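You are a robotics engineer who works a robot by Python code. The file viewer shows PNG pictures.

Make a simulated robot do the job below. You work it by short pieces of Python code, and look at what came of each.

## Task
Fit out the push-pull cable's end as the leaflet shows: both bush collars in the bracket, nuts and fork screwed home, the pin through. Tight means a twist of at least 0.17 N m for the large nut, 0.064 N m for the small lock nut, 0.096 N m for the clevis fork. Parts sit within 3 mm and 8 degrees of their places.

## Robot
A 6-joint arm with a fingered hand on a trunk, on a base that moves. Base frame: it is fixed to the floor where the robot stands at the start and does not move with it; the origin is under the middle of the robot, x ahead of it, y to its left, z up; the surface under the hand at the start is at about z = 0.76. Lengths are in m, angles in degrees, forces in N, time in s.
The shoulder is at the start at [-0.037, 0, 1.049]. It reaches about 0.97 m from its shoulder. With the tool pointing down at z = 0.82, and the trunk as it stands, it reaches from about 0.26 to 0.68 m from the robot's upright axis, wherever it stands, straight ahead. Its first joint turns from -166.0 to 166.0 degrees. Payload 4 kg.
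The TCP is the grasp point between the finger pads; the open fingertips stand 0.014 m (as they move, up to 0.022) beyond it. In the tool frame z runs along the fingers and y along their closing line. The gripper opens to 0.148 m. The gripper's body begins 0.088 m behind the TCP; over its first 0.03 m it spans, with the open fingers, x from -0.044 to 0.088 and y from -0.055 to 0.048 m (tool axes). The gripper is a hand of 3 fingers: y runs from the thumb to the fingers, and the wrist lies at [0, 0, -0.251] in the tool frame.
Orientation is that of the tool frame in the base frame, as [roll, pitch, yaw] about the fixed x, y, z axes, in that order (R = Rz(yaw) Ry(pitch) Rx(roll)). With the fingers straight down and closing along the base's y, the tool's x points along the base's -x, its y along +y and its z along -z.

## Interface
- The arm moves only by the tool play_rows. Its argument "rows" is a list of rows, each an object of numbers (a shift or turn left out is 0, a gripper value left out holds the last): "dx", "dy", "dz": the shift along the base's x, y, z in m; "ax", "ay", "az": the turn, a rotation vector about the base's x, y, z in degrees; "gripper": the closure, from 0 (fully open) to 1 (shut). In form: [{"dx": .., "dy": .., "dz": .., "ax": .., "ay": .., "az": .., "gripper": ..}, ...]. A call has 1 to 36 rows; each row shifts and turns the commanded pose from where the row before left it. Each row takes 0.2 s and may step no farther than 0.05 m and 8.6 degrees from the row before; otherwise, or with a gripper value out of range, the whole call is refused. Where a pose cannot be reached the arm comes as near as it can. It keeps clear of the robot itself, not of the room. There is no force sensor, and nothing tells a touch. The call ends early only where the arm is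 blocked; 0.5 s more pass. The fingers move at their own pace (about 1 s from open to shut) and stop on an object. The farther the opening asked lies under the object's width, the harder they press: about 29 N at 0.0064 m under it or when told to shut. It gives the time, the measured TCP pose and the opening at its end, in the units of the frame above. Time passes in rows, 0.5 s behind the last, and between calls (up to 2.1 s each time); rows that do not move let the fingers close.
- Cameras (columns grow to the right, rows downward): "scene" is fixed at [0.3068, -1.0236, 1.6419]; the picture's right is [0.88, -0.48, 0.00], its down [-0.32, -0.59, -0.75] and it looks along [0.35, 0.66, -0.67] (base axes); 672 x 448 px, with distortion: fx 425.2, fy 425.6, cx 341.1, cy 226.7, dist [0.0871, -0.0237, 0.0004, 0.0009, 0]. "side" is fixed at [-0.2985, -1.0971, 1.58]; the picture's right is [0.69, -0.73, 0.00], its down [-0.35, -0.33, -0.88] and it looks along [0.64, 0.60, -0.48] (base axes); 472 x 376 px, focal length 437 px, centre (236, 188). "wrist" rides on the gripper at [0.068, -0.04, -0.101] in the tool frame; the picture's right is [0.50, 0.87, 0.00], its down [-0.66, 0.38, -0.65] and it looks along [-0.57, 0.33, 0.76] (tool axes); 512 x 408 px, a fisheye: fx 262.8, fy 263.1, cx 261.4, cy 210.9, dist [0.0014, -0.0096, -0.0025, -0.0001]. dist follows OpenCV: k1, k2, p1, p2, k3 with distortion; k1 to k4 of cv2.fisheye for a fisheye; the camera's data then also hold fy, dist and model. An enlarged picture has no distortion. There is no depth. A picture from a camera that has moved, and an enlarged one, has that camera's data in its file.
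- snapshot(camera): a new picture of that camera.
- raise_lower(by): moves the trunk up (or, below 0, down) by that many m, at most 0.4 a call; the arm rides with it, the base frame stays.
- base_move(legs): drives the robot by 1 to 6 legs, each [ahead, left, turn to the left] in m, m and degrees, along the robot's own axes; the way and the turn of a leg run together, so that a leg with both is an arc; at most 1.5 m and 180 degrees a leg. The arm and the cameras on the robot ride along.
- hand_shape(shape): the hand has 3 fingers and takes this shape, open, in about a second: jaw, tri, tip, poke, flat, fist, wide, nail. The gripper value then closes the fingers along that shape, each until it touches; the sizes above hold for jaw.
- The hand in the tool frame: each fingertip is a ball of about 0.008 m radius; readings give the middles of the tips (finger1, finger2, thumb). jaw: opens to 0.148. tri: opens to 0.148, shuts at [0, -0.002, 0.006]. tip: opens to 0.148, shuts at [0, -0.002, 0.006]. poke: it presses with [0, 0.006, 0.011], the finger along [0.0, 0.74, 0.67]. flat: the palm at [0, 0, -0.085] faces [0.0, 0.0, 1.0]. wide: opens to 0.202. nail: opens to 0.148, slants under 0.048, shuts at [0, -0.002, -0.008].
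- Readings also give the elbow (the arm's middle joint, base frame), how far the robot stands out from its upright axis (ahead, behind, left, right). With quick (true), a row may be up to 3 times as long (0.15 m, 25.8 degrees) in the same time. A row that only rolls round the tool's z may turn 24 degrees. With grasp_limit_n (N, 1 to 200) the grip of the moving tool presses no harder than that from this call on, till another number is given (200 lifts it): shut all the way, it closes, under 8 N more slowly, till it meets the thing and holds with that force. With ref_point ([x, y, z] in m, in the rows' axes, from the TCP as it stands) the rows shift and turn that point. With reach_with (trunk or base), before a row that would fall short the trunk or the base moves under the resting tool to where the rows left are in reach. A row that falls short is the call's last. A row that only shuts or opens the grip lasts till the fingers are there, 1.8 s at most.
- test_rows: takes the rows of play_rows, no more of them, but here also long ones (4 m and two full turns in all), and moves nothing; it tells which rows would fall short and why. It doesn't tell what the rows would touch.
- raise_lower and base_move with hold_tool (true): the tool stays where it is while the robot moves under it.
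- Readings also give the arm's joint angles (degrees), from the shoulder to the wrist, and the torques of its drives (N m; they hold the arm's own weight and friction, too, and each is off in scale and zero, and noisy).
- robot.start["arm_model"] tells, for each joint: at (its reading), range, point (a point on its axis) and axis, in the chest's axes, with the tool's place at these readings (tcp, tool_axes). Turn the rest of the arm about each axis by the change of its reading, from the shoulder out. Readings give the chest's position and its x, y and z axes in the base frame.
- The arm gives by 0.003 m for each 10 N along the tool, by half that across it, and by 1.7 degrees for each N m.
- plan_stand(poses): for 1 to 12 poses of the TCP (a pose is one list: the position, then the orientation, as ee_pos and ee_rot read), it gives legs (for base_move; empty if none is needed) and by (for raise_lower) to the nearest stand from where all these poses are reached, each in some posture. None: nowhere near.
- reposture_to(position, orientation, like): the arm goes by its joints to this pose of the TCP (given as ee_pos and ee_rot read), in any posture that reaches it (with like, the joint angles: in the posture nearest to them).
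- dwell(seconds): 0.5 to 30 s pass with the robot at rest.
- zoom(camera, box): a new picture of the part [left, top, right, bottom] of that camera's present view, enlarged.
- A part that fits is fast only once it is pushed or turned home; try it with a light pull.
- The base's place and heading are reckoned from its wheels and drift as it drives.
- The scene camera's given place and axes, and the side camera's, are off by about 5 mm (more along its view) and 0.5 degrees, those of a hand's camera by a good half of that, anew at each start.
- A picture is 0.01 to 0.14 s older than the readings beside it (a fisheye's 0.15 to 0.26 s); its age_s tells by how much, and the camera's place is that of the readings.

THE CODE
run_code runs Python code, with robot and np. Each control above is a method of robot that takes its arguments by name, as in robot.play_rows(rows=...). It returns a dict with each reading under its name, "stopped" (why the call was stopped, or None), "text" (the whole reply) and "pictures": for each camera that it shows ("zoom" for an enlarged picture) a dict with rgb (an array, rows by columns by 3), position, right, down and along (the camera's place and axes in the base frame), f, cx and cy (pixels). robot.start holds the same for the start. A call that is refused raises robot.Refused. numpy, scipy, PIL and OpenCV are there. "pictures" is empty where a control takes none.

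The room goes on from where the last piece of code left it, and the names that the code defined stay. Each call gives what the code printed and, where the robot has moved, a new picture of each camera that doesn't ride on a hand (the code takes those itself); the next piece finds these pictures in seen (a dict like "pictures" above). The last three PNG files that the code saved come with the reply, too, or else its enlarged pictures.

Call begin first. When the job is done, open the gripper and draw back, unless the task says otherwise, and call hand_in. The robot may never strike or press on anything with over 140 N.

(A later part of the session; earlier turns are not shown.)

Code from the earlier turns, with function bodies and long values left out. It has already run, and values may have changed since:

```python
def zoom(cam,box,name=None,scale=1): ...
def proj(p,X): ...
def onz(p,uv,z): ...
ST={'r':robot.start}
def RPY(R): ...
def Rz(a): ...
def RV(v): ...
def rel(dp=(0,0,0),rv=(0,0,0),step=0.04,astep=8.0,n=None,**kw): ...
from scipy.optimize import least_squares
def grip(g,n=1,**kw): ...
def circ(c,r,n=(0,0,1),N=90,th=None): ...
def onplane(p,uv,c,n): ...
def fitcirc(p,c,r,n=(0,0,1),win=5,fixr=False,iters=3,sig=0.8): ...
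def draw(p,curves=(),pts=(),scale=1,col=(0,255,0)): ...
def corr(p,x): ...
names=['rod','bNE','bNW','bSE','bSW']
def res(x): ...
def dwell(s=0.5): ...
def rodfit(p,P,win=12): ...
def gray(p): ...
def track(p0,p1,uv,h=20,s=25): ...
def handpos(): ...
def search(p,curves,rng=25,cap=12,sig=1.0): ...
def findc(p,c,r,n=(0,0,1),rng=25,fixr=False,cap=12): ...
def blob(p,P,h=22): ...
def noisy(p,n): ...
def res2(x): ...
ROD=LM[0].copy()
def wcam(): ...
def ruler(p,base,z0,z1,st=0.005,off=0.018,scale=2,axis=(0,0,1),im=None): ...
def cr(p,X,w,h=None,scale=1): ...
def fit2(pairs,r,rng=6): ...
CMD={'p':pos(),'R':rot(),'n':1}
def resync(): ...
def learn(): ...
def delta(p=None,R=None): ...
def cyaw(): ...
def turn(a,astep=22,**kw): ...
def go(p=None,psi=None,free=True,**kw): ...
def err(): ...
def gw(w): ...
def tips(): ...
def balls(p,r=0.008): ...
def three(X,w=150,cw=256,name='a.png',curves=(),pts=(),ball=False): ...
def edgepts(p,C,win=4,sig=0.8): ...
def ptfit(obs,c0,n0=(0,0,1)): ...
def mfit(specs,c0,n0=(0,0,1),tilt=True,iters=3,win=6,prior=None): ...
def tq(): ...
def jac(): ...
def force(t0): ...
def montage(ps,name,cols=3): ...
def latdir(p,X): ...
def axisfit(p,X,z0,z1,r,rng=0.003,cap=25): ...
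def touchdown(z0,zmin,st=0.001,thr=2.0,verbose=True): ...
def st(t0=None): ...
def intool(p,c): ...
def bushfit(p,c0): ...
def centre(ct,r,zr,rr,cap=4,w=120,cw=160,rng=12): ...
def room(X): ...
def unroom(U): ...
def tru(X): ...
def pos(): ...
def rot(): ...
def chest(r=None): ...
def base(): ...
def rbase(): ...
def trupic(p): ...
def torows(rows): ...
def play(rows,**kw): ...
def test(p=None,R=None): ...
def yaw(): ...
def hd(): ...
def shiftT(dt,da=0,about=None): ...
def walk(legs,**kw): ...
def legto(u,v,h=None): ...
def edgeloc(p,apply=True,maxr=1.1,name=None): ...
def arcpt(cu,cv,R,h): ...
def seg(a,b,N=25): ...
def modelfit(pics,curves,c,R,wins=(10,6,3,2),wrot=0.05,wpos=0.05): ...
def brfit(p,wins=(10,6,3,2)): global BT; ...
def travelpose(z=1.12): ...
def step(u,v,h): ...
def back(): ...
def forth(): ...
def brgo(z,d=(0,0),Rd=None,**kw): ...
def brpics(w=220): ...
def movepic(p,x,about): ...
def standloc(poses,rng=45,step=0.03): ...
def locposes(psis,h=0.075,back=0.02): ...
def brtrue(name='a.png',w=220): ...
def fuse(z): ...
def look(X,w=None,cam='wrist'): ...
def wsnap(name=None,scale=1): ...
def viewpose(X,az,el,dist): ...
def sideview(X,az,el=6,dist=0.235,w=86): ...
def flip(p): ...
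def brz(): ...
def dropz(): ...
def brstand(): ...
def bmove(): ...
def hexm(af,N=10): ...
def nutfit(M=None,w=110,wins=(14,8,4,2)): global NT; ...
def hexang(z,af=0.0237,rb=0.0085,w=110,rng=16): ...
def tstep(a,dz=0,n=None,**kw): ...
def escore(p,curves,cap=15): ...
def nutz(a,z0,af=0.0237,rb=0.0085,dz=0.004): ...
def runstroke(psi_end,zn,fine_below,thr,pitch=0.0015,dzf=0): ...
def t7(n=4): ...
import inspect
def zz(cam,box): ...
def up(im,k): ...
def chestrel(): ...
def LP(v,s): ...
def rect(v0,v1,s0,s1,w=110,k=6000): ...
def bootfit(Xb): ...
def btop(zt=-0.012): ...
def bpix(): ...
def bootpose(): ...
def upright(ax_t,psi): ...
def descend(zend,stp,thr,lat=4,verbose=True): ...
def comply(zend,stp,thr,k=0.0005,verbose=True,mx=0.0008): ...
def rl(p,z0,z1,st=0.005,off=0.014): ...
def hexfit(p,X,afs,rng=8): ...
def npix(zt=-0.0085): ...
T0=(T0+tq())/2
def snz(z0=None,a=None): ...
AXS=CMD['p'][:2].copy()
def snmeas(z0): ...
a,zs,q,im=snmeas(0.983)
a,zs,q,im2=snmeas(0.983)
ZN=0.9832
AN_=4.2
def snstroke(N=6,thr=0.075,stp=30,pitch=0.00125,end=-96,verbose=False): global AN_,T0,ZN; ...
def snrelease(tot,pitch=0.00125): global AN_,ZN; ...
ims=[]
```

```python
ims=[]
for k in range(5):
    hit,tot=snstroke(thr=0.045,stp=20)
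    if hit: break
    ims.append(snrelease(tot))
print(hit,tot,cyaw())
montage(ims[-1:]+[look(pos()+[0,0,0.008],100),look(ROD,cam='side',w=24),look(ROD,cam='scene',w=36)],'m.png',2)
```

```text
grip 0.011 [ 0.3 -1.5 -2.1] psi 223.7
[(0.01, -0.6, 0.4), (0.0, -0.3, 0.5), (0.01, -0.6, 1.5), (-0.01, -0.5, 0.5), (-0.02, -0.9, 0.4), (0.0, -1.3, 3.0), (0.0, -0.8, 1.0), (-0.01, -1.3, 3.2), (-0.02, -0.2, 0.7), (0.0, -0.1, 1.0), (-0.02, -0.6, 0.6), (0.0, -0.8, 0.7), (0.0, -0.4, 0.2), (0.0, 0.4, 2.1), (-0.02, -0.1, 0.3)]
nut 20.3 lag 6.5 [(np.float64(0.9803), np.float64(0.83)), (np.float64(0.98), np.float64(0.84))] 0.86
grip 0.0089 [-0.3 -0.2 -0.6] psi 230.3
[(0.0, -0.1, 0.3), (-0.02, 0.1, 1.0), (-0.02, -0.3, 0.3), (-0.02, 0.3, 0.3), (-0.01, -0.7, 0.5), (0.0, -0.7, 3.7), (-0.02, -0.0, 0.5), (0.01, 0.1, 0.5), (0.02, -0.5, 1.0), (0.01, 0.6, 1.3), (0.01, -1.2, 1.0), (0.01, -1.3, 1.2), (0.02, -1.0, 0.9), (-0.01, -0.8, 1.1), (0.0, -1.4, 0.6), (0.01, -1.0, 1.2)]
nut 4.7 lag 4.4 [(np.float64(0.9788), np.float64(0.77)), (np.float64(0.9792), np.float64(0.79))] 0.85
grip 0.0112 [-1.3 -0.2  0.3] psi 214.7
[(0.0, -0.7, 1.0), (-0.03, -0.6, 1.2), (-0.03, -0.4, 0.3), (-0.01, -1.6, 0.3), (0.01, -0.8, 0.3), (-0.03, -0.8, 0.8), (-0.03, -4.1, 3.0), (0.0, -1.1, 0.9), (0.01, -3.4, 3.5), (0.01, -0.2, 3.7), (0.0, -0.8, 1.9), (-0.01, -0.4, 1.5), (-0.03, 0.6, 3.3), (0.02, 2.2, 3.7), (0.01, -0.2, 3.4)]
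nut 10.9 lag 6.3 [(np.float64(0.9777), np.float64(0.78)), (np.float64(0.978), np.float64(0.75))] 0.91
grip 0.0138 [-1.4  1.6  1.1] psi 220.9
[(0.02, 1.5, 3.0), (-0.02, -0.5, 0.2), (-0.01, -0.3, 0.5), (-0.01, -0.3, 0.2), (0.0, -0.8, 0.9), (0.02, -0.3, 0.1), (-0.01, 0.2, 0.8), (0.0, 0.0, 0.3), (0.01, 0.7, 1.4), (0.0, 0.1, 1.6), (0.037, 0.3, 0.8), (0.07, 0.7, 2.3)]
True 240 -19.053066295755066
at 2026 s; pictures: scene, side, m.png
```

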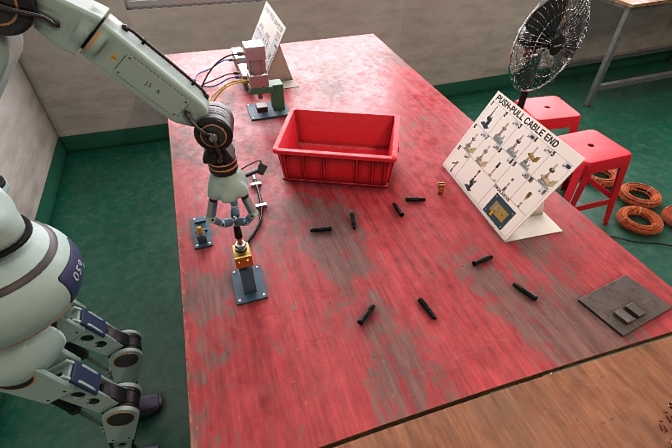

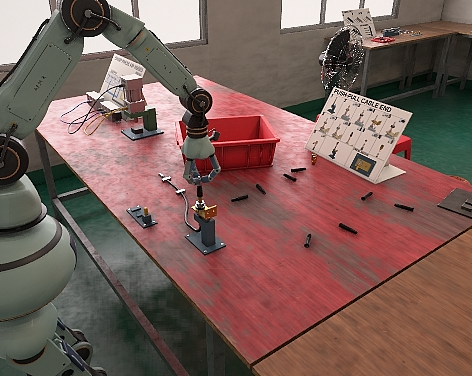

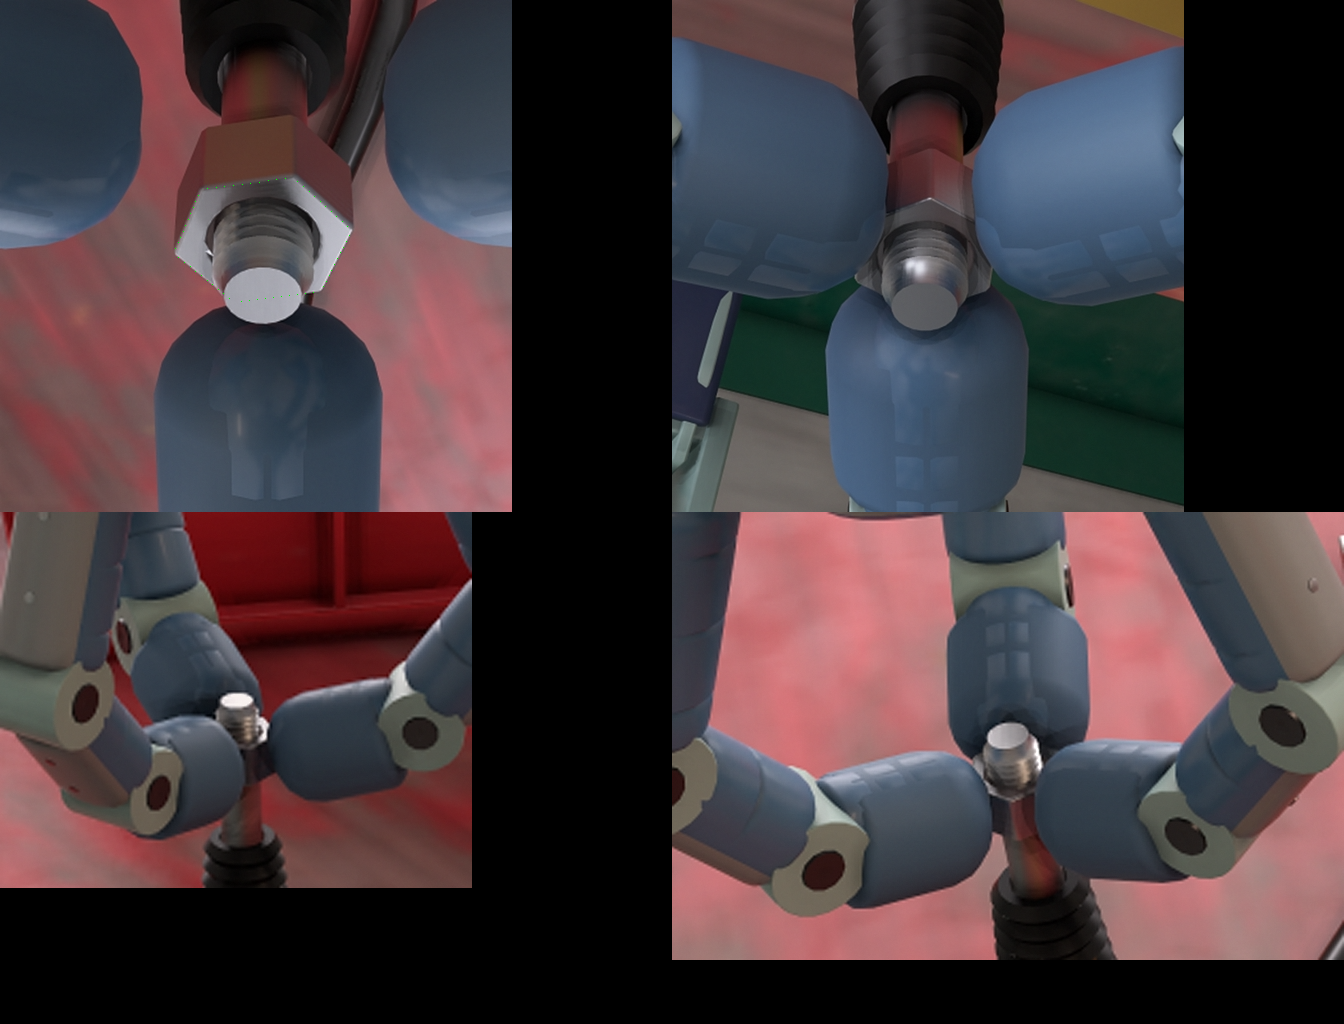

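```python
im0=snrelease(tot)
psi=30+AN_+120
go(np.r_[AXS,ZN-0.0118],psi,step=0.005); T0=tq(); z7=t7(6); T0=(T0+tq())/2; print('zero',z7)
grip(gw(0.018),1,grasp_limit_n=14); grip(gw(0.014),1); grip(gw(0.003),2); dwell(); st(T0); print(t7(3))
def snang():
    X=np.r_[ROD[:2],ZN]; p=look(X,86); best=None
    a,c,af,q,im=hexfit(p,X,[0.0127],rng=10); return a,q,im
ims=[im0]
for i in range(10):
    play([dict(az=-5)]); t=t7(4); a,q,im=snang()
    print('psi',round(cyaw(),1),'t7',round(t-z7,3),'nut',round(a,1),'lag',round((a-(cyaw()-30)+30)%60-30,1),round(q,2),np.round(force(T0),1))
    if t-z7>0.105: break
montage(ims+[im],'m.png',2)
```

```text
nut 36.5 lag 25.6 [(np.float64(0.9774), np.float64(0.76)), (np.float64(0.9775), np.float64(0.76))] 0.89
zero 0.011666666666666667
0.0105 [[9.9, 6.0, -8.8], [-9.9, 6.5, -9.0], [-0.2, -11.4, -8.9]] [-0.2  1.6  1.7] [-1.7  0.4 -0.5]
0.006666666666666665
psi 181.5 t7 0.026 nut 34.4 lag 2.9 0.91 [ 0. -0.  0.]
psi 176.5 t7 0.076 nut 32.4 lag 5.9 0.85 [-1.4 -0.2 -1. ]
psi 171.5 t7 0.101 nut 29.3 lag 7.8 0.82 [-1.1 -0.5 -2.4]
psi 166.5 t7 0.103 nut 24.6 lag 8.1 0.78 [-1.4 -0.  -1.7]
psi 161.5 t7 0.108 nut 20.9 lag 9.4 0.96 [-1.3 -0.8 -1.2]
at 2054 s; pictures: scene, side, m.png
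```

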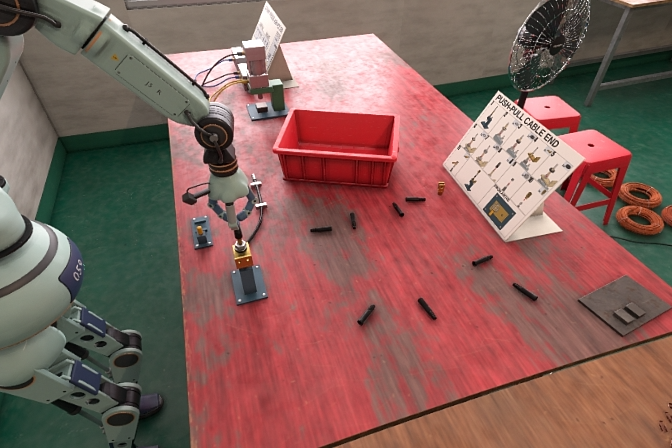

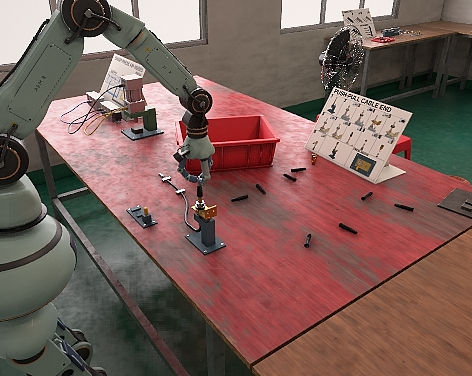

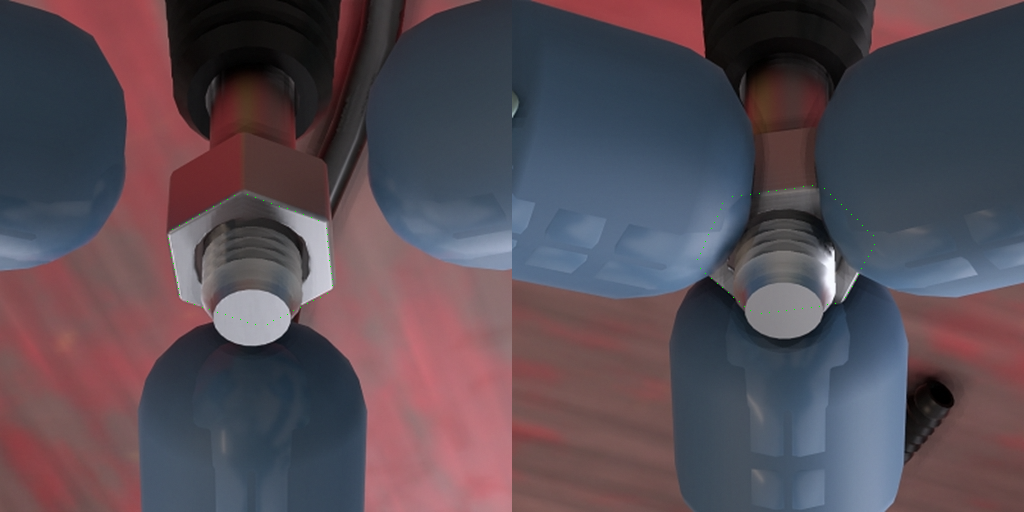

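```python
im=snrelease(0)
go(np.r_[AXS,1.04],step=0.02); go(None,110)
X=np.r_[ROD[:2],0.94]
montage([im,look(X,cam='side',w=50),look(X,cam='scene',w=80)],'m.png',3)
go(np.r_[AXS,1.10]); go(travelpose(1.15),hd()-30)
forth()
step(1.81,-0.02,180)
```

```text
nut 21.4 lag 9.9 [(np.float64(0.9774), np.float64(0.82)), (np.float64(0.9776), np.float64(0.74))] 0.84
at [-0.004 -0.497  0.102] fix [ 4.8  4.8 -0.2] w 0.0249
at [-0.016 -0.945 -0.51 ] fix [ 3.9 10.1 -0.1] w 0.0249
at [ 0.087 -1.177 45.091] fix [-4.7  5.   0.1] w 0.0249
at [ 0.317 -1.276 90.087] fix [-3.3  1.2  0.3] w 0.0249
at [ 0.923 -1.275 89.824] fix [0.  0.5 0.1] w 0.0249
at [ 1.334 -1.265 90.333] fix [-21.   -0.8   0. ] w 0.0249
at [ 1.538 -1.261 89.793] fix [-3.3 -1.  -0.1] w 0.0249
at [  1.694  -1.212 119.411] fix [-1.7  1.3  0. ] w 0.0249
at [  1.81   -1.09  150.719] fix [-2.2  1.   0.5] w 0.0249
at [  1.849  -0.943 178.817] fix [-2.3  1.8 -0.5] w 0.0249
at [  1.853  -0.453 180.28 ] fix [ -0.1 -18.5   0.2] w 0.0249
at [  1.809  -0.02  179.923] fix [-1.6 -7.3 -0.1] w 0.0249
at 2115 s; pictures: scene, side, m.png
```

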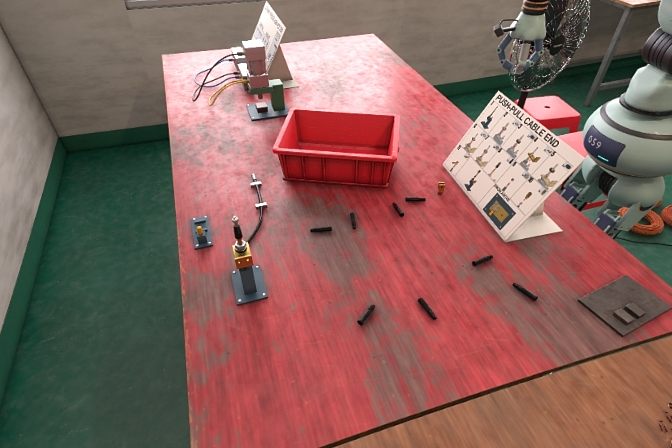

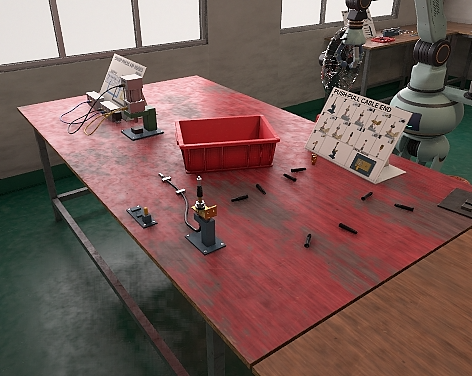

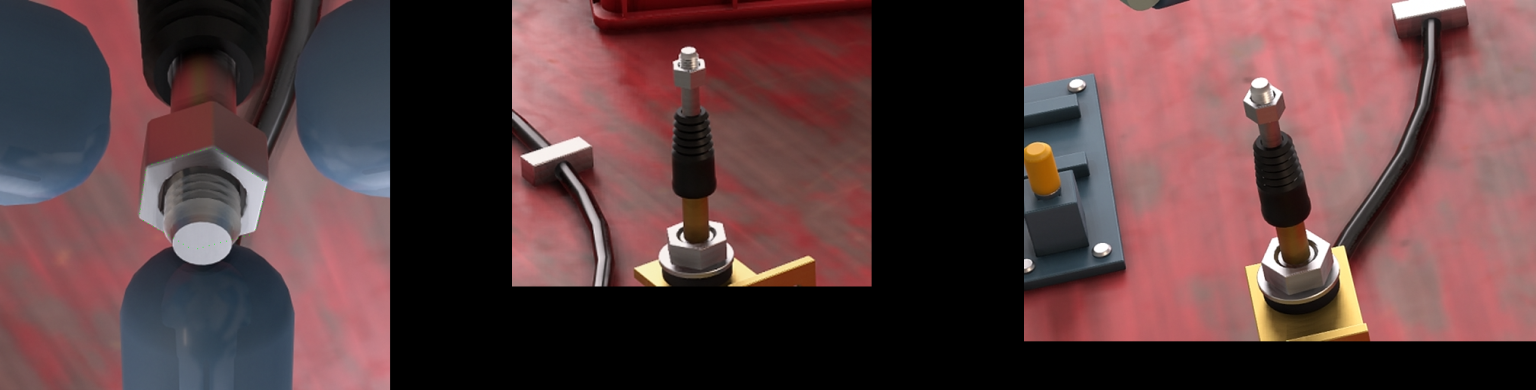

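```python
FK=np.array([1.1437,-0.1761,0.76]); print(room(FK))
grip(gw(0.036),1)
go(np.r_[unroom([1.17,0.03,0])[:2],1.15]); go(np.r_[unroom([1.16,0.03,0])[:2],1.0]); go(np.r_[FK[:2],0.88],step=0.03)
PF=[]
for psi in (100,160,220):
    go(np.r_[FK[:2],0.845],psi,step=0.02); PF.append(look(FK+[0,0,0.025],90)); print(room(tru(ST['r']['elbow'])))
montage(PF,'m.png',3)
```

```text
[1.1568 0.0312 0.76  ]
[1.4557 0.0046 1.2692]
[1.4559 0.0082 1.2741]
[1.4565 0.0057 1.2725]
at 2127 s; pictures: scene, side, m.png
```

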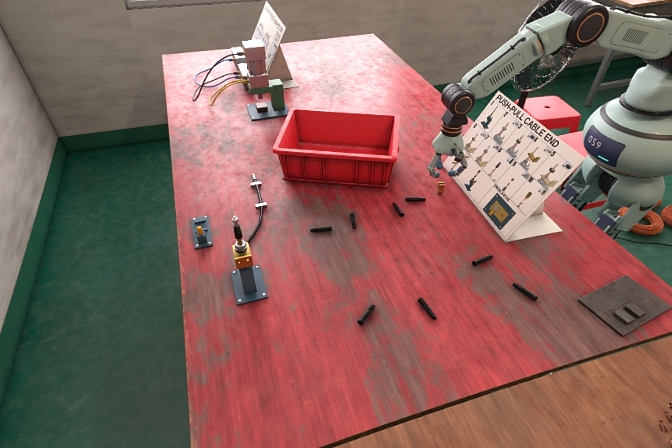

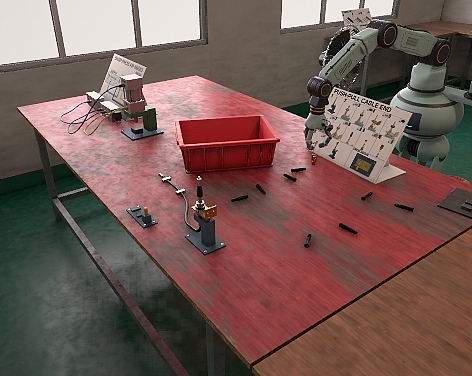

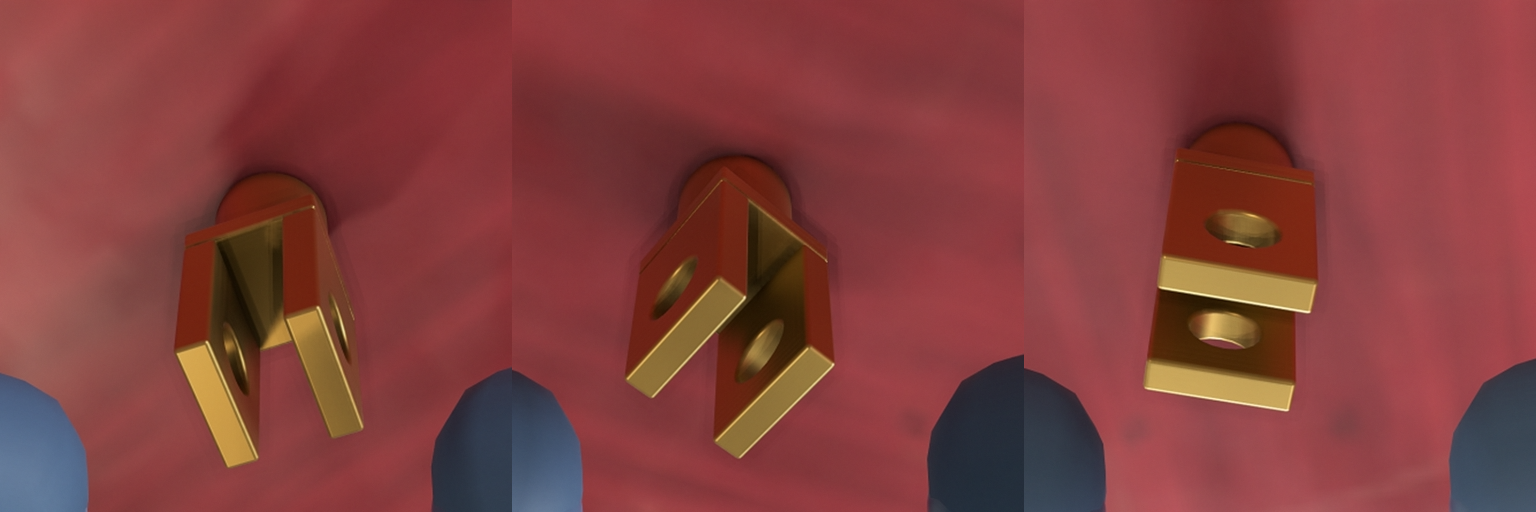

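```python
CK=[[(176,350),(207,342),(258,459),(228,467),(288,315),(319,306),(364,430),(333,438)],
[(211,277),(234,296),(141,398),(114,379),(298,346),(322,365),(227,458),(203,441)],
[(138,257),(293,281),(288,313),(134,289),(124,360),(270,384),(266,411),(120,388)]]
def corners(x):
    cx,cy,H,a,W,D,S=x
    return np.array([cx,cy,H])+np.array([[sx*d/2,sy*W/2,0] for sx in(-1,1) for d in (D,S) for sy in(-1,1)])@Rz(a).T
def f(x):
    out=[]
    for p,ck in zip(PF,CK):
        U=proj(p,corners(x))
        for u in ck: d=U-u; out+=list(d[np.argmin(np.linalg.norm(d,axis=1))])
    return np.array(out)
s=least_squares(f,[FK[0],FK[1],0.8035,240,0.017,0.017,0.009],x_scale=[1e-3,1e-3,1e-3,1,1e-3,1e-3,1e-3]); print(s.x,np.std(s.fun))
cx,cy,H,a,W,D,S=s.x; S_=S
```

```text
[  1.1488  -0.1795   0.8036 239.2279   0.0175   0.0173   0.0097] 3.4558581954476213
at 2127 s; pictures: none, as the robot has not moved
```

```python
FX=s.x.copy()
S=robot.start['pictures']; print(S.keys(),S['scene'].keys())
def forkm(HH=0.0436,WW=0.0175,DD=0.0173,SS=0.0097,zh=0.0343,rh=0.0043,zb=0.013,zf=0.016,rs=0.007):
    out={}
    top=[]
    for sx in(-1,1):
        P_=[np.array([sx*DD/2,-WW/2,HH]),np.array([sx*DD/2,WW/2,HH]),np.array([sx*SS/2,WW/2,HH]),np.array([sx*SS/2,-WW/2,HH])]
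        top+=[seg(P_[i],P_[(i+1)%4],12 if i%2==0 else 5) for i in range(4)]
    out['top']=top
    out['vert']=[seg(np.array([sx*DD/2,sy*WW/2,zb]),np.array([sx*DD/2,sy*WW/2,HH]),14) for sx in(-1,1) for sy in(-1,1)]
    Q=[np.array([sx*DD/2,sy*WW/2,zb]) for sx,sy in[(-1,-1),(1,-1),(1,1),(-1,1)]]
    out['bot']=[seg(Q[i],Q[(i+1)%4],10) for i in range(4)]
    out['hole']=[circ([sx*DD/2,0,zh],rh,(1,0,0)) for sx in(-1,1)]
    out['shank']=[circ([0,0,0],rs)]
    return out
FM=forkm()
def fdraw(p,c,R,keys=('top','vert','bot','hole','shank'),scale=1): return draw(p,[c+C@R.T for k in keys for C in FM[k]],scale=scale)
c0=np.array([FX[0],FX[1],0.76])
Pd=look(c0+[0.012,0,0.02],cam='side',w=20); Ps=look(c0+[0.012,0,0.02],cam='scene',w=30)
ims=[fdraw(p,c0,Rz(FX[3])) for p in PF]
for p in (Ps,Pd):
    sh,sc=search(p,[c0+C@Rz(FX[3]).T for C in FM['top']],rng=110); c1=onz(p,proj(p,c0+[0,0,0.0436])+sh,0.8036)-[0,0,0.0436]; print(c1,sc); ims.append(fdraw(p,c1,Rz(FX[3])))
montage(ims,'m.png',3)
```

```text
dict_keys(['scene', 'wrist', 'side']) dict_keys(['position', 'right', 'down', 'along', 'f', 'cx', 'cy', 'fy', 'dist', 'model', 'age_s', 'rgb'])
[ 1.1591 -0.177   0.76  ] 1.0
[ 1.1602 -0.1789  0.76  ] 0.9944462035392544
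at 2127 s; pictures: m.png
```

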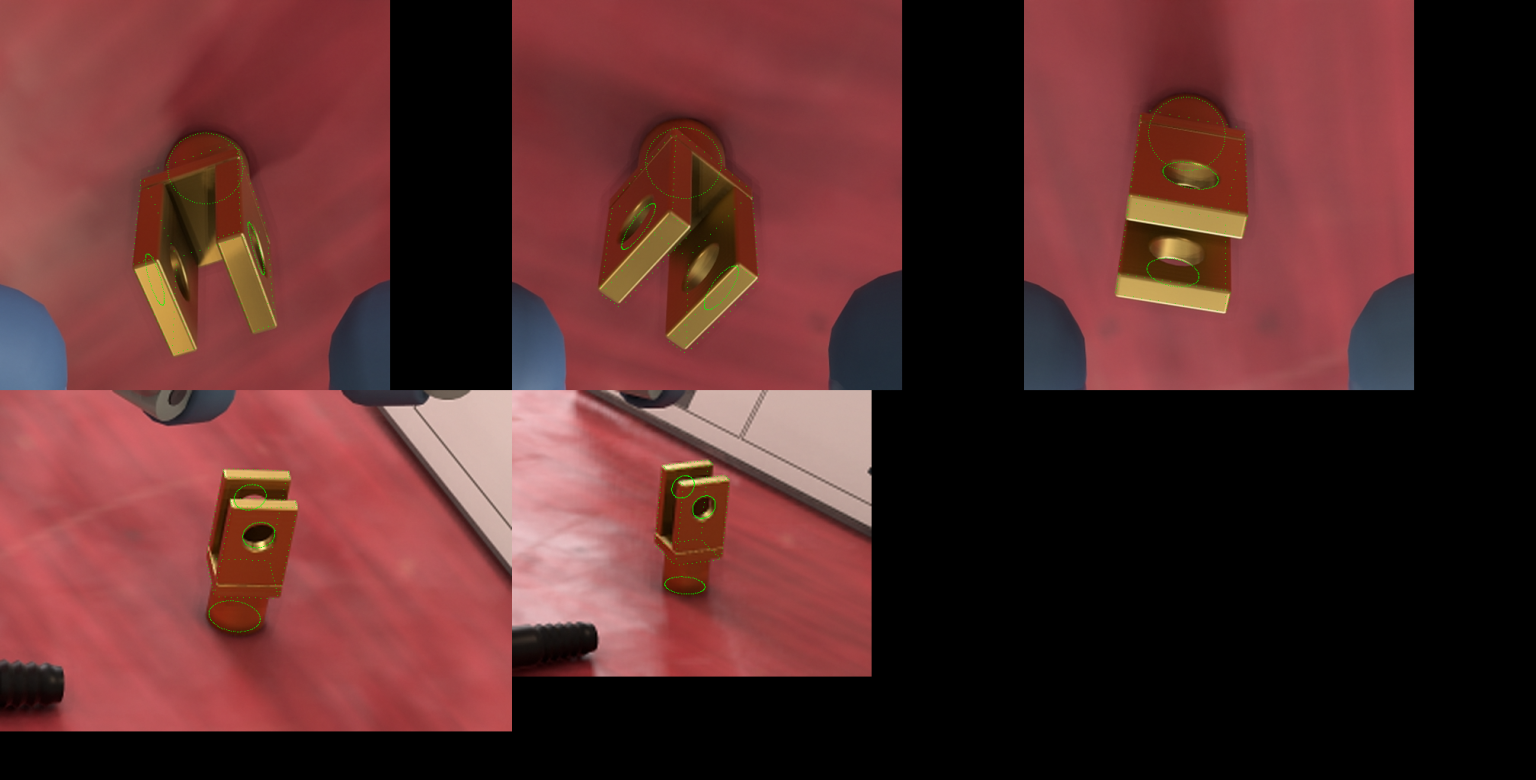

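```python
used=set()
for n,v in list(globals().items()):
    if inspect.isfunction(v) and n in 'wcam fuse corr zoom upd jac torows tru wsnap proj onz onplane ray look force mkrows delta err room unroom hd cyaw standloc blob movepic noisy edgeloc viewpose balls cr latdir circ seg fitcirc ik fk'.split():
        def names(co):
            s_=set(co.co_names)
            for k in co.co_consts:
                if hasattr(k,'co_names'): s_|=names(k)
            return s_
        used|={k for k in names(v.__code__) if k in globals() and not callable(globals()[k])}
print(sorted(used))
FM=forkm(zh=0.0338,rh=0.0044,zb=0.0128,rs=0.0075)
az=lambda a:np.array([np.cos(np.radians(a)),np.sin(np.radians(a)),0])
def forkfit(p,c,R,rng=12,keys=('top',),wrot=0.4):
    cv=[C for k in keys for C in FM[k]]
    sh,sc=search(p,[c+C@R.T for C in cv],rng=rng); top=c+R@[0,0,0.0436]
    c=c+onz(p,proj(p,top)+sh,top[2])-top
    return c,sc
c0=np.array([FX[0],FX[1],0.76]); RF=Rz(FX[3])
G=c0+az(149.2)*0.003
go(np.r_[G[:2],0.83],119.2,step=0.02); p=look(c0+[0,0,0.03],100); c1,sc=forkfit(p,c0,RF); print(c1,sc,err()[0])
grip(gw(0.036),1)
go(np.r_[G[:2],0.80],119.2,step=0.015); go(np.r_[G[:2],0.7745],119.2,step=0.01); dwell()
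p=look(c0+[0,0,0.028],170); c1,sc=forkfit(p,c0,RF); print(c1,sc,err()[0],np.round(intool(p,c1)*1000,1),room(tru(ST['r']['elbow'])))
montage([fdraw(p,c1,RF,('top',)),look(c0+[0.011,0,0.03],cam='side',w=40),look(c0+[0.011,0,0.03],cam='scene',w=60)],'m.png',3)
```

```text
['AM', 'AN', 'AT', 'AX', 'CMD', 'CP', 'CT', 'IDX', 'Image', 'LM', 'PT', 'RG', 'ROD', 'S', 'ST', 'T', 'TT', 'UF', 'UN', 'VE', 'VS', 'XK', 'cv2', 'np', 'r_', 'robot', 'w0', 'x']
[ 1.1493 -0.1795  0.76  ] 0.9871642792311609 [-0.2  0.  -0.3]
[ 1.1483 -0.1795  0.76  ] 0.9787024682772104 [-0.4 -1.   0. ] [-1.4  1.6 14.8] [1.4458 0.0081 1.2189]
at 2134 s; pictures: scene, side, m.png
```

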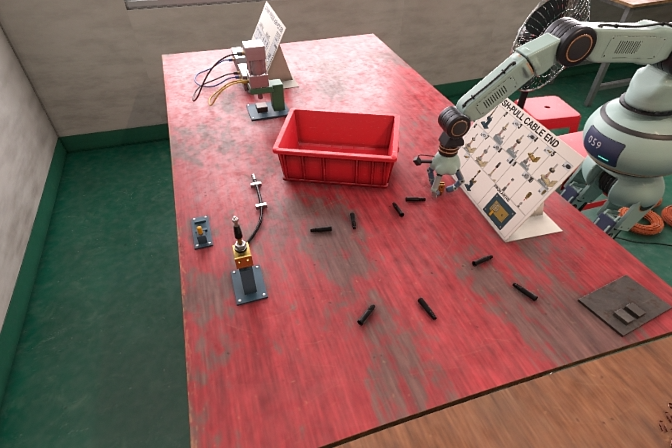

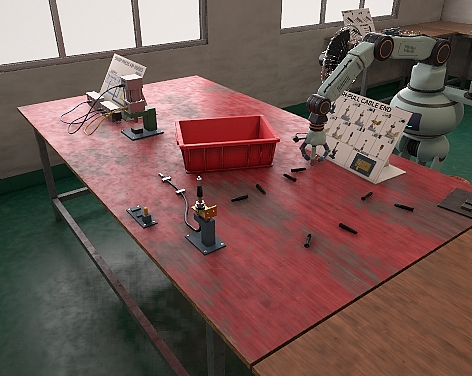

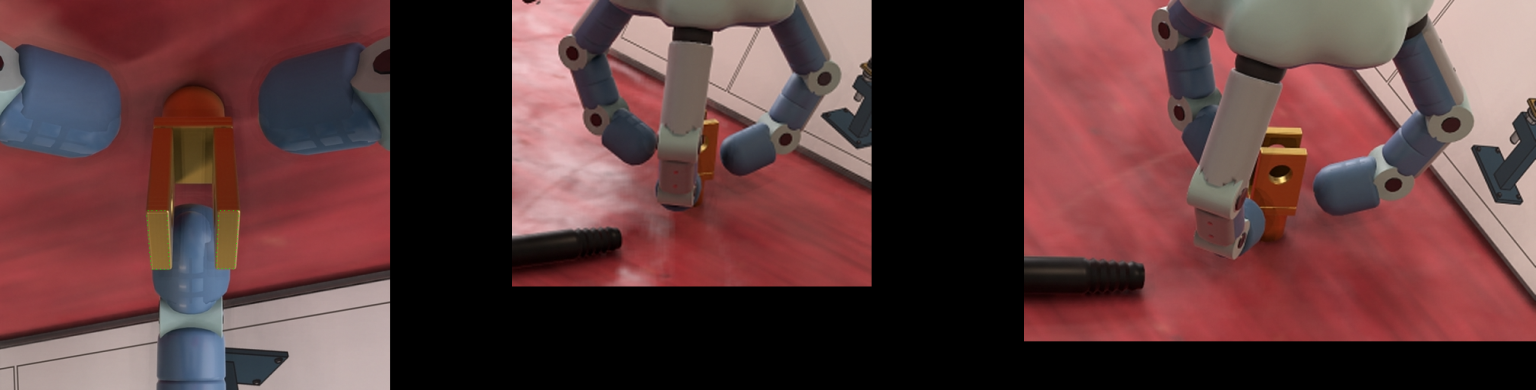

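```python
T0=tq()
for w in (0.028,0.024,0.020): grip(gw(w),2,grasp_limit_n=7); dwell(); st(T0)
grip(1.0,2,grasp_limit_n=7); dwell(); st(T0)
FC=np.array([-0.0022,0.0015,0.0148]); FRt=rot().T@RF
def fpix():
    p=fuse(zoom('wrist',[176,140,346,310])); t,R=p['ee']; c,sc=forkfit(p,t+R@FC,R@FRt,rng=25)
    return np.round(proj(p,c+R@FRt@[0,0,0.0436]),1),round(sc,2),fdraw(p,c,R@FRt,('top','shank'))
L=[fpix()]
rel((0,0,0.014),step=0.005); dwell(); L.append(fpix()); st(T0)
dwell(15); L.append(fpix())
for k in range(3):
    for i in range(3): play([dict(dy=0.012),dict(dy=-0.012),dict(dx=-0.012),dict(dx=0.012),dict(dz=0.012),dict(dz=-0.012)])
    dwell(); L.append(fpix()); st()
for l in L: print(l[:2])
montage([l[2] for l in L],'m.png',3)
```

```text
0.0272 [[19.1, 11.0, -8.3], [-18.7, 10.4, -8.0], [0.2, -22.1, -7.3]] [-0.4 -1.   0. ] [0.2 0.  0.4]
0.0244 [[18.5, 9.9, -7.8], [-18.5, 10.1, -7.8], [0.0, -20.5, -8.1]] [-0.4 -1.   0. ] [0.2 0.  0.3]
0.0207 [[14.7, 8.6, -10.2], [-15.4, 9.2, -8.7], [-0.2, -18.5, -9.7]] [-0.4 -1.  -0.2] [0.1 0.2 0. ]
0.0193 [[14.8, 9.1, -8.2], [-15.6, 7.2, -9.0], [0.4, -17.3, -8.6]] [-0.3 -1.   0.1] [ 0.4  0.4 -0. ]
0.0192 [[14.8, 9.1, -8.2], [-15.6, 7.2, -9.0], [0.4, -17.3, -8.6]] [-2.2 -0.4  1.2] [-0.   0.2 -0.1]
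0.0198 [[14.1, 8.7, -8.8], [-15.3, 8.0, -9.2], [-0.1, -18.1, -8.9]] [-0.4  0.3 -0.3] 
0.0189 [[15.3, 8.3, -8.2], [-14.0, 8.3, -8.8], [0.3, -18.1, -7.6]] [-0.2 -1.8  0.4] 
0.0193 [[13.8, 7.8, -9.0], [-15.6, 8.3, -8.8], [-0.2, -17.0, -7.9]] [ 1.   0.9 -0.5] 
(array([247.3, 325.5]), np.float64(0.86))
(array([249.3, 326.5]), np.float64(0.85))
(array([246.3, 323.5]), np.float64(0.83))
(array([245.3, 323.5]), np.float64(0.9))
(array([246.3, 321.5]), np.float64(0.92))
(array([243.3, 324.5]), np.float64(0.88))
at 2172 s; pictures: scene, side, m.png
```

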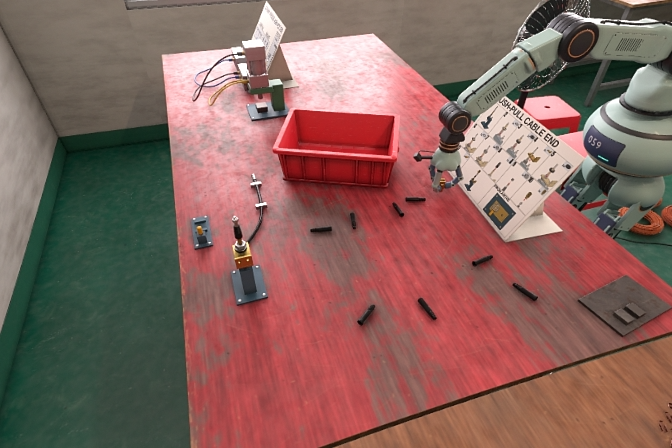

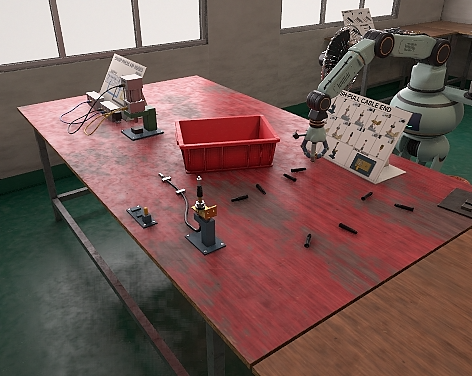

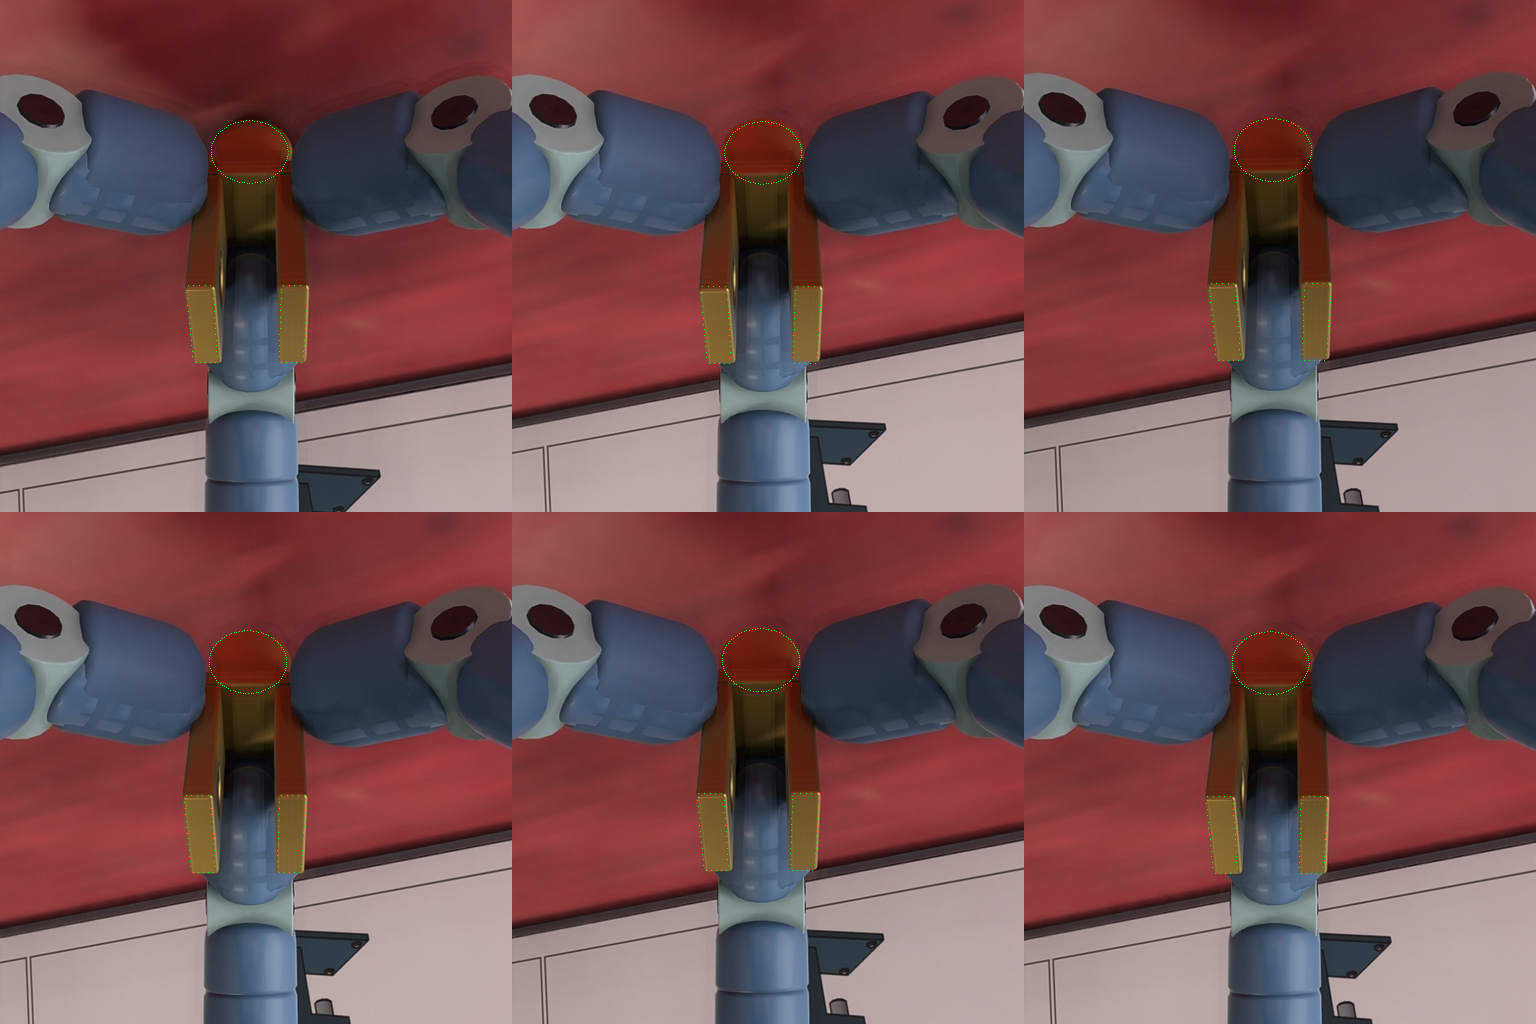

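```python
go(np.r_[CMD['p'][:2],0.95],step=0.025); go(unroom([1.17,0.02,1.05]),140,step=0.03); go(unroom([1.18,0.02,1.15]),step=0.03)
go(travelpose(1.15),hd()-30,step=0.03); print(fpix()[:2])
back(); print(fpix()[:2])
step(0.02,-0.08,0); b_=fpix(); print(b_[:2]); montage([b_[2]],'m.png',1)
```

```text
(array([247.3, 321.5]), np.float64(0.97))
at [  1.847  -0.448 179.699] fix [-0.5  5.2  0.2] w 0.0187
at [  1.854  -0.935 179.578] fix [ 0.6 12.1 -0. ] w 0.0191
at [  1.809  -1.097 151.188] fix [-0.3 -0.3  0.4] w 0.0191
at [  1.687  -1.221 119.224] fix [ 5.4 -1.1 -0.9] w 0.0189
at [ 1.536 -1.262 90.409] fix [-0.5 -1.2 -0.2] w 0.019
at [ 0.886 -1.268 89.296] fix [ 0.   4.2 -0.1] w 0.019
at [ 0.457 -1.278 90.305] fix [25.1  2.7 -0.1] w 0.019
at [ 0.324 -1.273 89.953] fix [ 2.8 -1.4  0.1] w 0.019
at [ 0.087 -1.177 44.632] fix [ 1.8 -3.  -0.3] w 0.019
at [-0.013 -0.937 -0.171] fix [ 0.7 -2.1 -0. ] w 0.019
at [-0.006 -0.501 -0.686] fix [ -1.6 -10.2  -0.2] w 0.0191
(array([251.3, 322.5]), np.float64(0.85))
at [ 0.026 -0.08  -0.391] fix [ 0.1 -8.1  0.1] w 0.0191
(array([251.3, 322.5]), np.float64(0.86))
at 2231 s; pictures: scene, side, m.png
```

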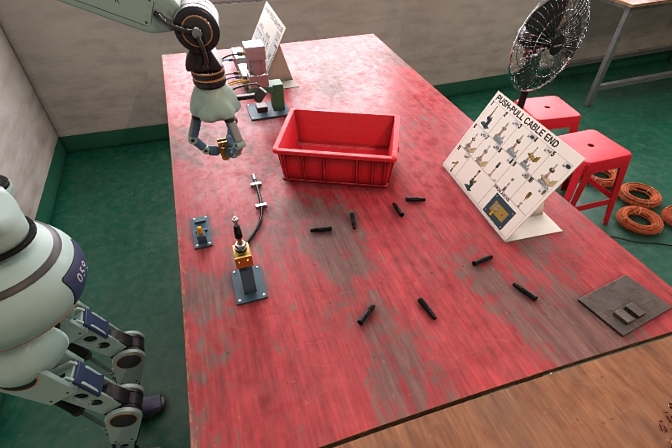

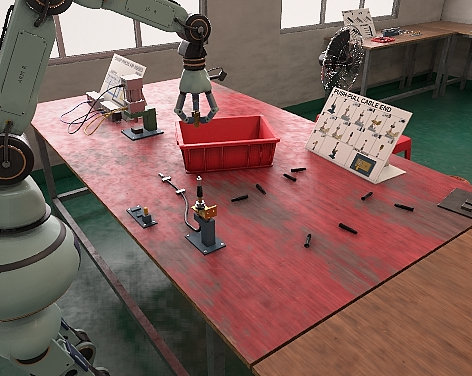

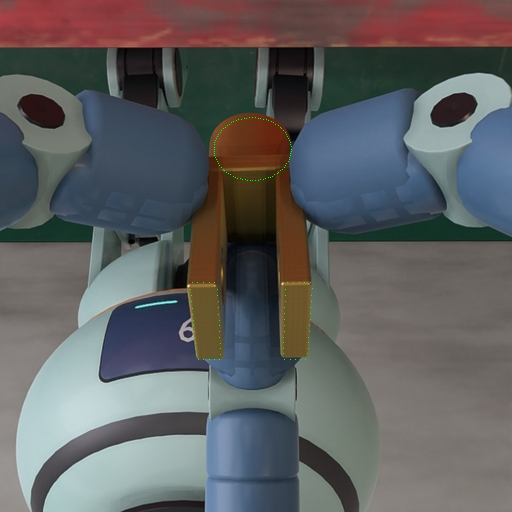

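```python
standloc(locposes([-30,40,110,170,100,30],h=0.07,back=0.035))
go(ROD+[0,0,0.04],110,step=0.02)
def forkviews(w=170,cw=260):
    X=pos()+[0,0,0.003]
    return [look(X,w),cr(look(X,cam='scene'),X,cw,cw,512/cw),cr(look(X,cam='side'),X,cw,cw,512/cw)]
PV=forkviews(); t,R=PV[0]['ee']
montage([fdraw(p,t+R@FC,R@FRt) for p in PV],'m.png',3)
```

```text
-30 rod False [0. 0. 0.] 3.16 bolts 2
40 rod True [1.1 3.8 0. ] 2.98 bolts 3
110 rod True [0.1 4.2 0. ] 2.96 bolts 3
170 rod True [-0.6  2.7  0. ] 3.15 bolts 1
100 rod True [-0.5  3.7  0. ] 2.97 bolts 3
30 rod True [-0.2  3.7  0. ] 2.98 bolts 2
fix [-0.18  3.48 -0.32  0.06] sd [0.36 0.41 0.7  0.12] res 0.34
base [ 0.0248 -0.0772 -0.3349] {'a': np.float64(-4.234941267404023), 't': array([ 0.0802,  0.0256, -0.0002])}
at 2248 s; pictures: scene, side, m.png
```

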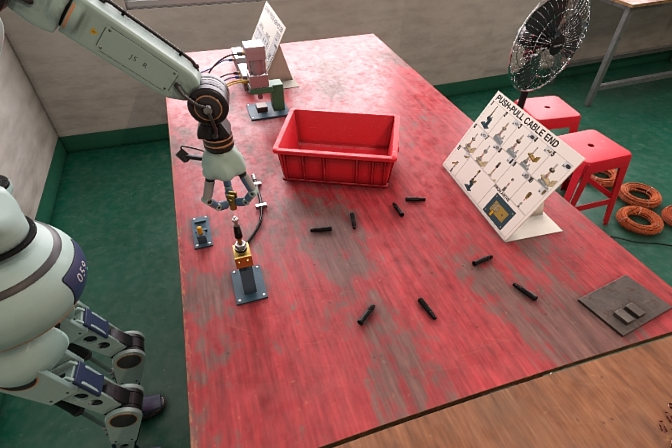

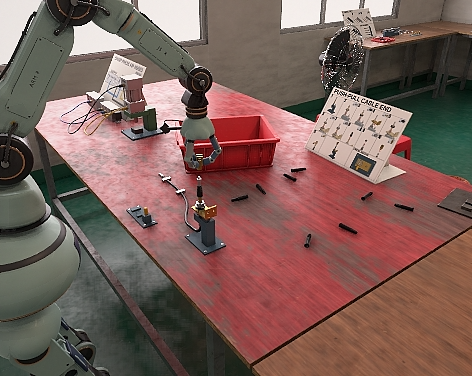

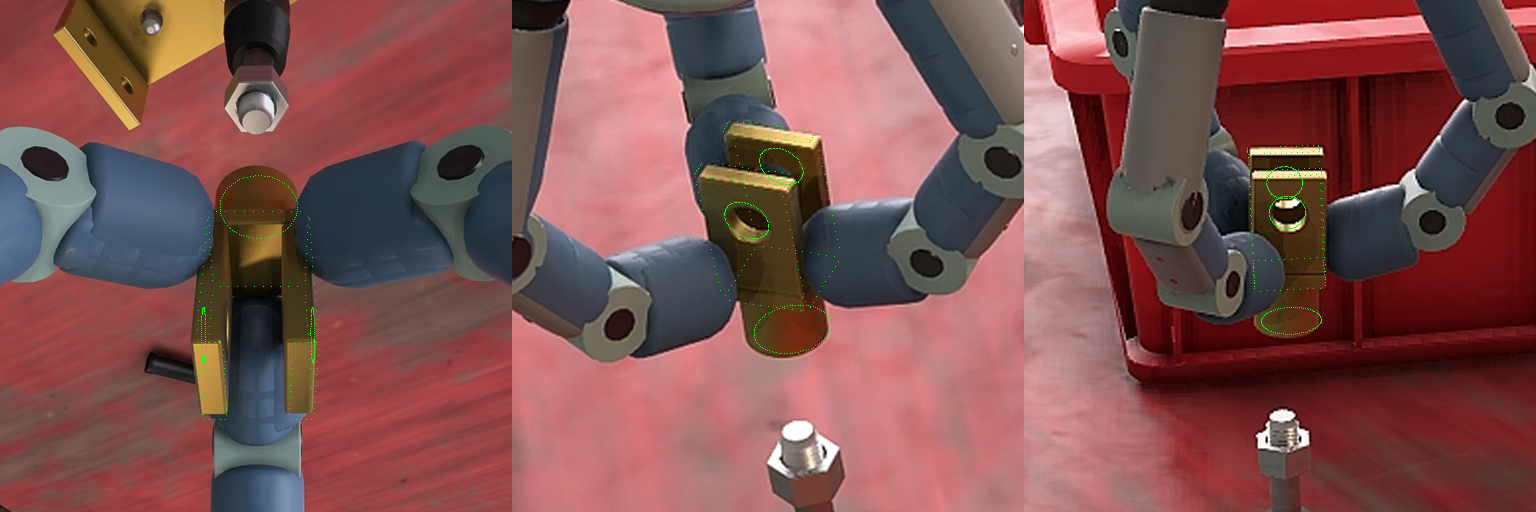

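```python
def pin_to_rod(p,rng=14):
    c,r,s=findc(p,ROD,0.003,rng=rng,cap=20,fixr=True); d=proj(p,c)-proj(p,ROD); q=dict(p); q['cx']=p['cx']+d[0]; q['cy']=p['cy']+d[1]; q.pop('_g',None); return q,np.round(d,1),s
def fcurves(p,c,R,rs,wrist):
    v=R.T@(p['position']-c); a0=np.degrees(np.arctan2(v[1],v[0])); cv=list(FM['top'])
    half=55 if wrist else 80
    th=np.radians(np.linspace(a0-half,a0+half,30)); cv.append(np.stack([rs*np.cos(th),rs*np.sin(th),0*th],1))
    if not wrist:
        if abs(v[0])>0.6*np.linalg.norm(v[:2]): cv.append(FM['hole'][int(v[0]>0)])
        for sg in(-1,1):
            u=az(a0+sg*90)*rs; cv.append(seg(u+[0,0,0.0005],u+[0,0,0.005],6))
    return cv
PQ=[pin_to_rod(p) for p in PV]; print([q[1:] for q in PQ]); PQ=[q[0] for q in PQ]
for rs in (0.0075,0.0078,0.0081,0.0084):
    c,R_f,q=modelfit(PQ,[fcurves(p,t+R@FC,R@FRt,rs,i==0) for i,p in enumerate(PQ)],t+R@FC,R@FRt,wins=(9,6,3,2))
    print(rs,np.round((c-ROD)*1000,2),np.round(RPY(R_f),1),round(q,2),np.round(R_f[:,2],3))
rs=0.0081
c,R_f,q=modelfit(PQ,[fcurves(p,t+R@FC,R@FRt,rs,i==0) for i,p in enumerate(PQ)],t+R@FC,R@FRt,wins=(9,6,3,2))
montage([draw(p,[c+C@R_f.T for C in fcurves(p,c,R_f,rs,i==0)]+[circ(ROD,0.003)]) for i,p in enumerate(PQ)],'m.png',3)
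```

```text
[(array([ 0.1, -1.6]), np.float64(0.91)), (array([-0.5, -0.6]), np.float64(1.0)), (array([-0.5, -0.8]), np.float64(1.0))]
0.0075 [ 1.19 -1.   25.67] [  -3.2   -0.4 -129.1] 0.65 [ 0.048 -0.03   0.998]
0.0078 [ 1.54 -1.08 25.72] [  -2.8   -0.2 -129.4] 0.7 [ 0.04  -0.029  0.999]
0.0081 [ 1.72 -1.08 25.89] [  -2.6    0.2 -129.1] 0.78 [ 0.033 -0.031  0.999]
0.0084 [ 2.11 -1.01 25.94] [  -2.3    0.6 -129.8] 0.74 [ 0.025 -0.034  0.999]
at 2248 s; pictures: m.png
```

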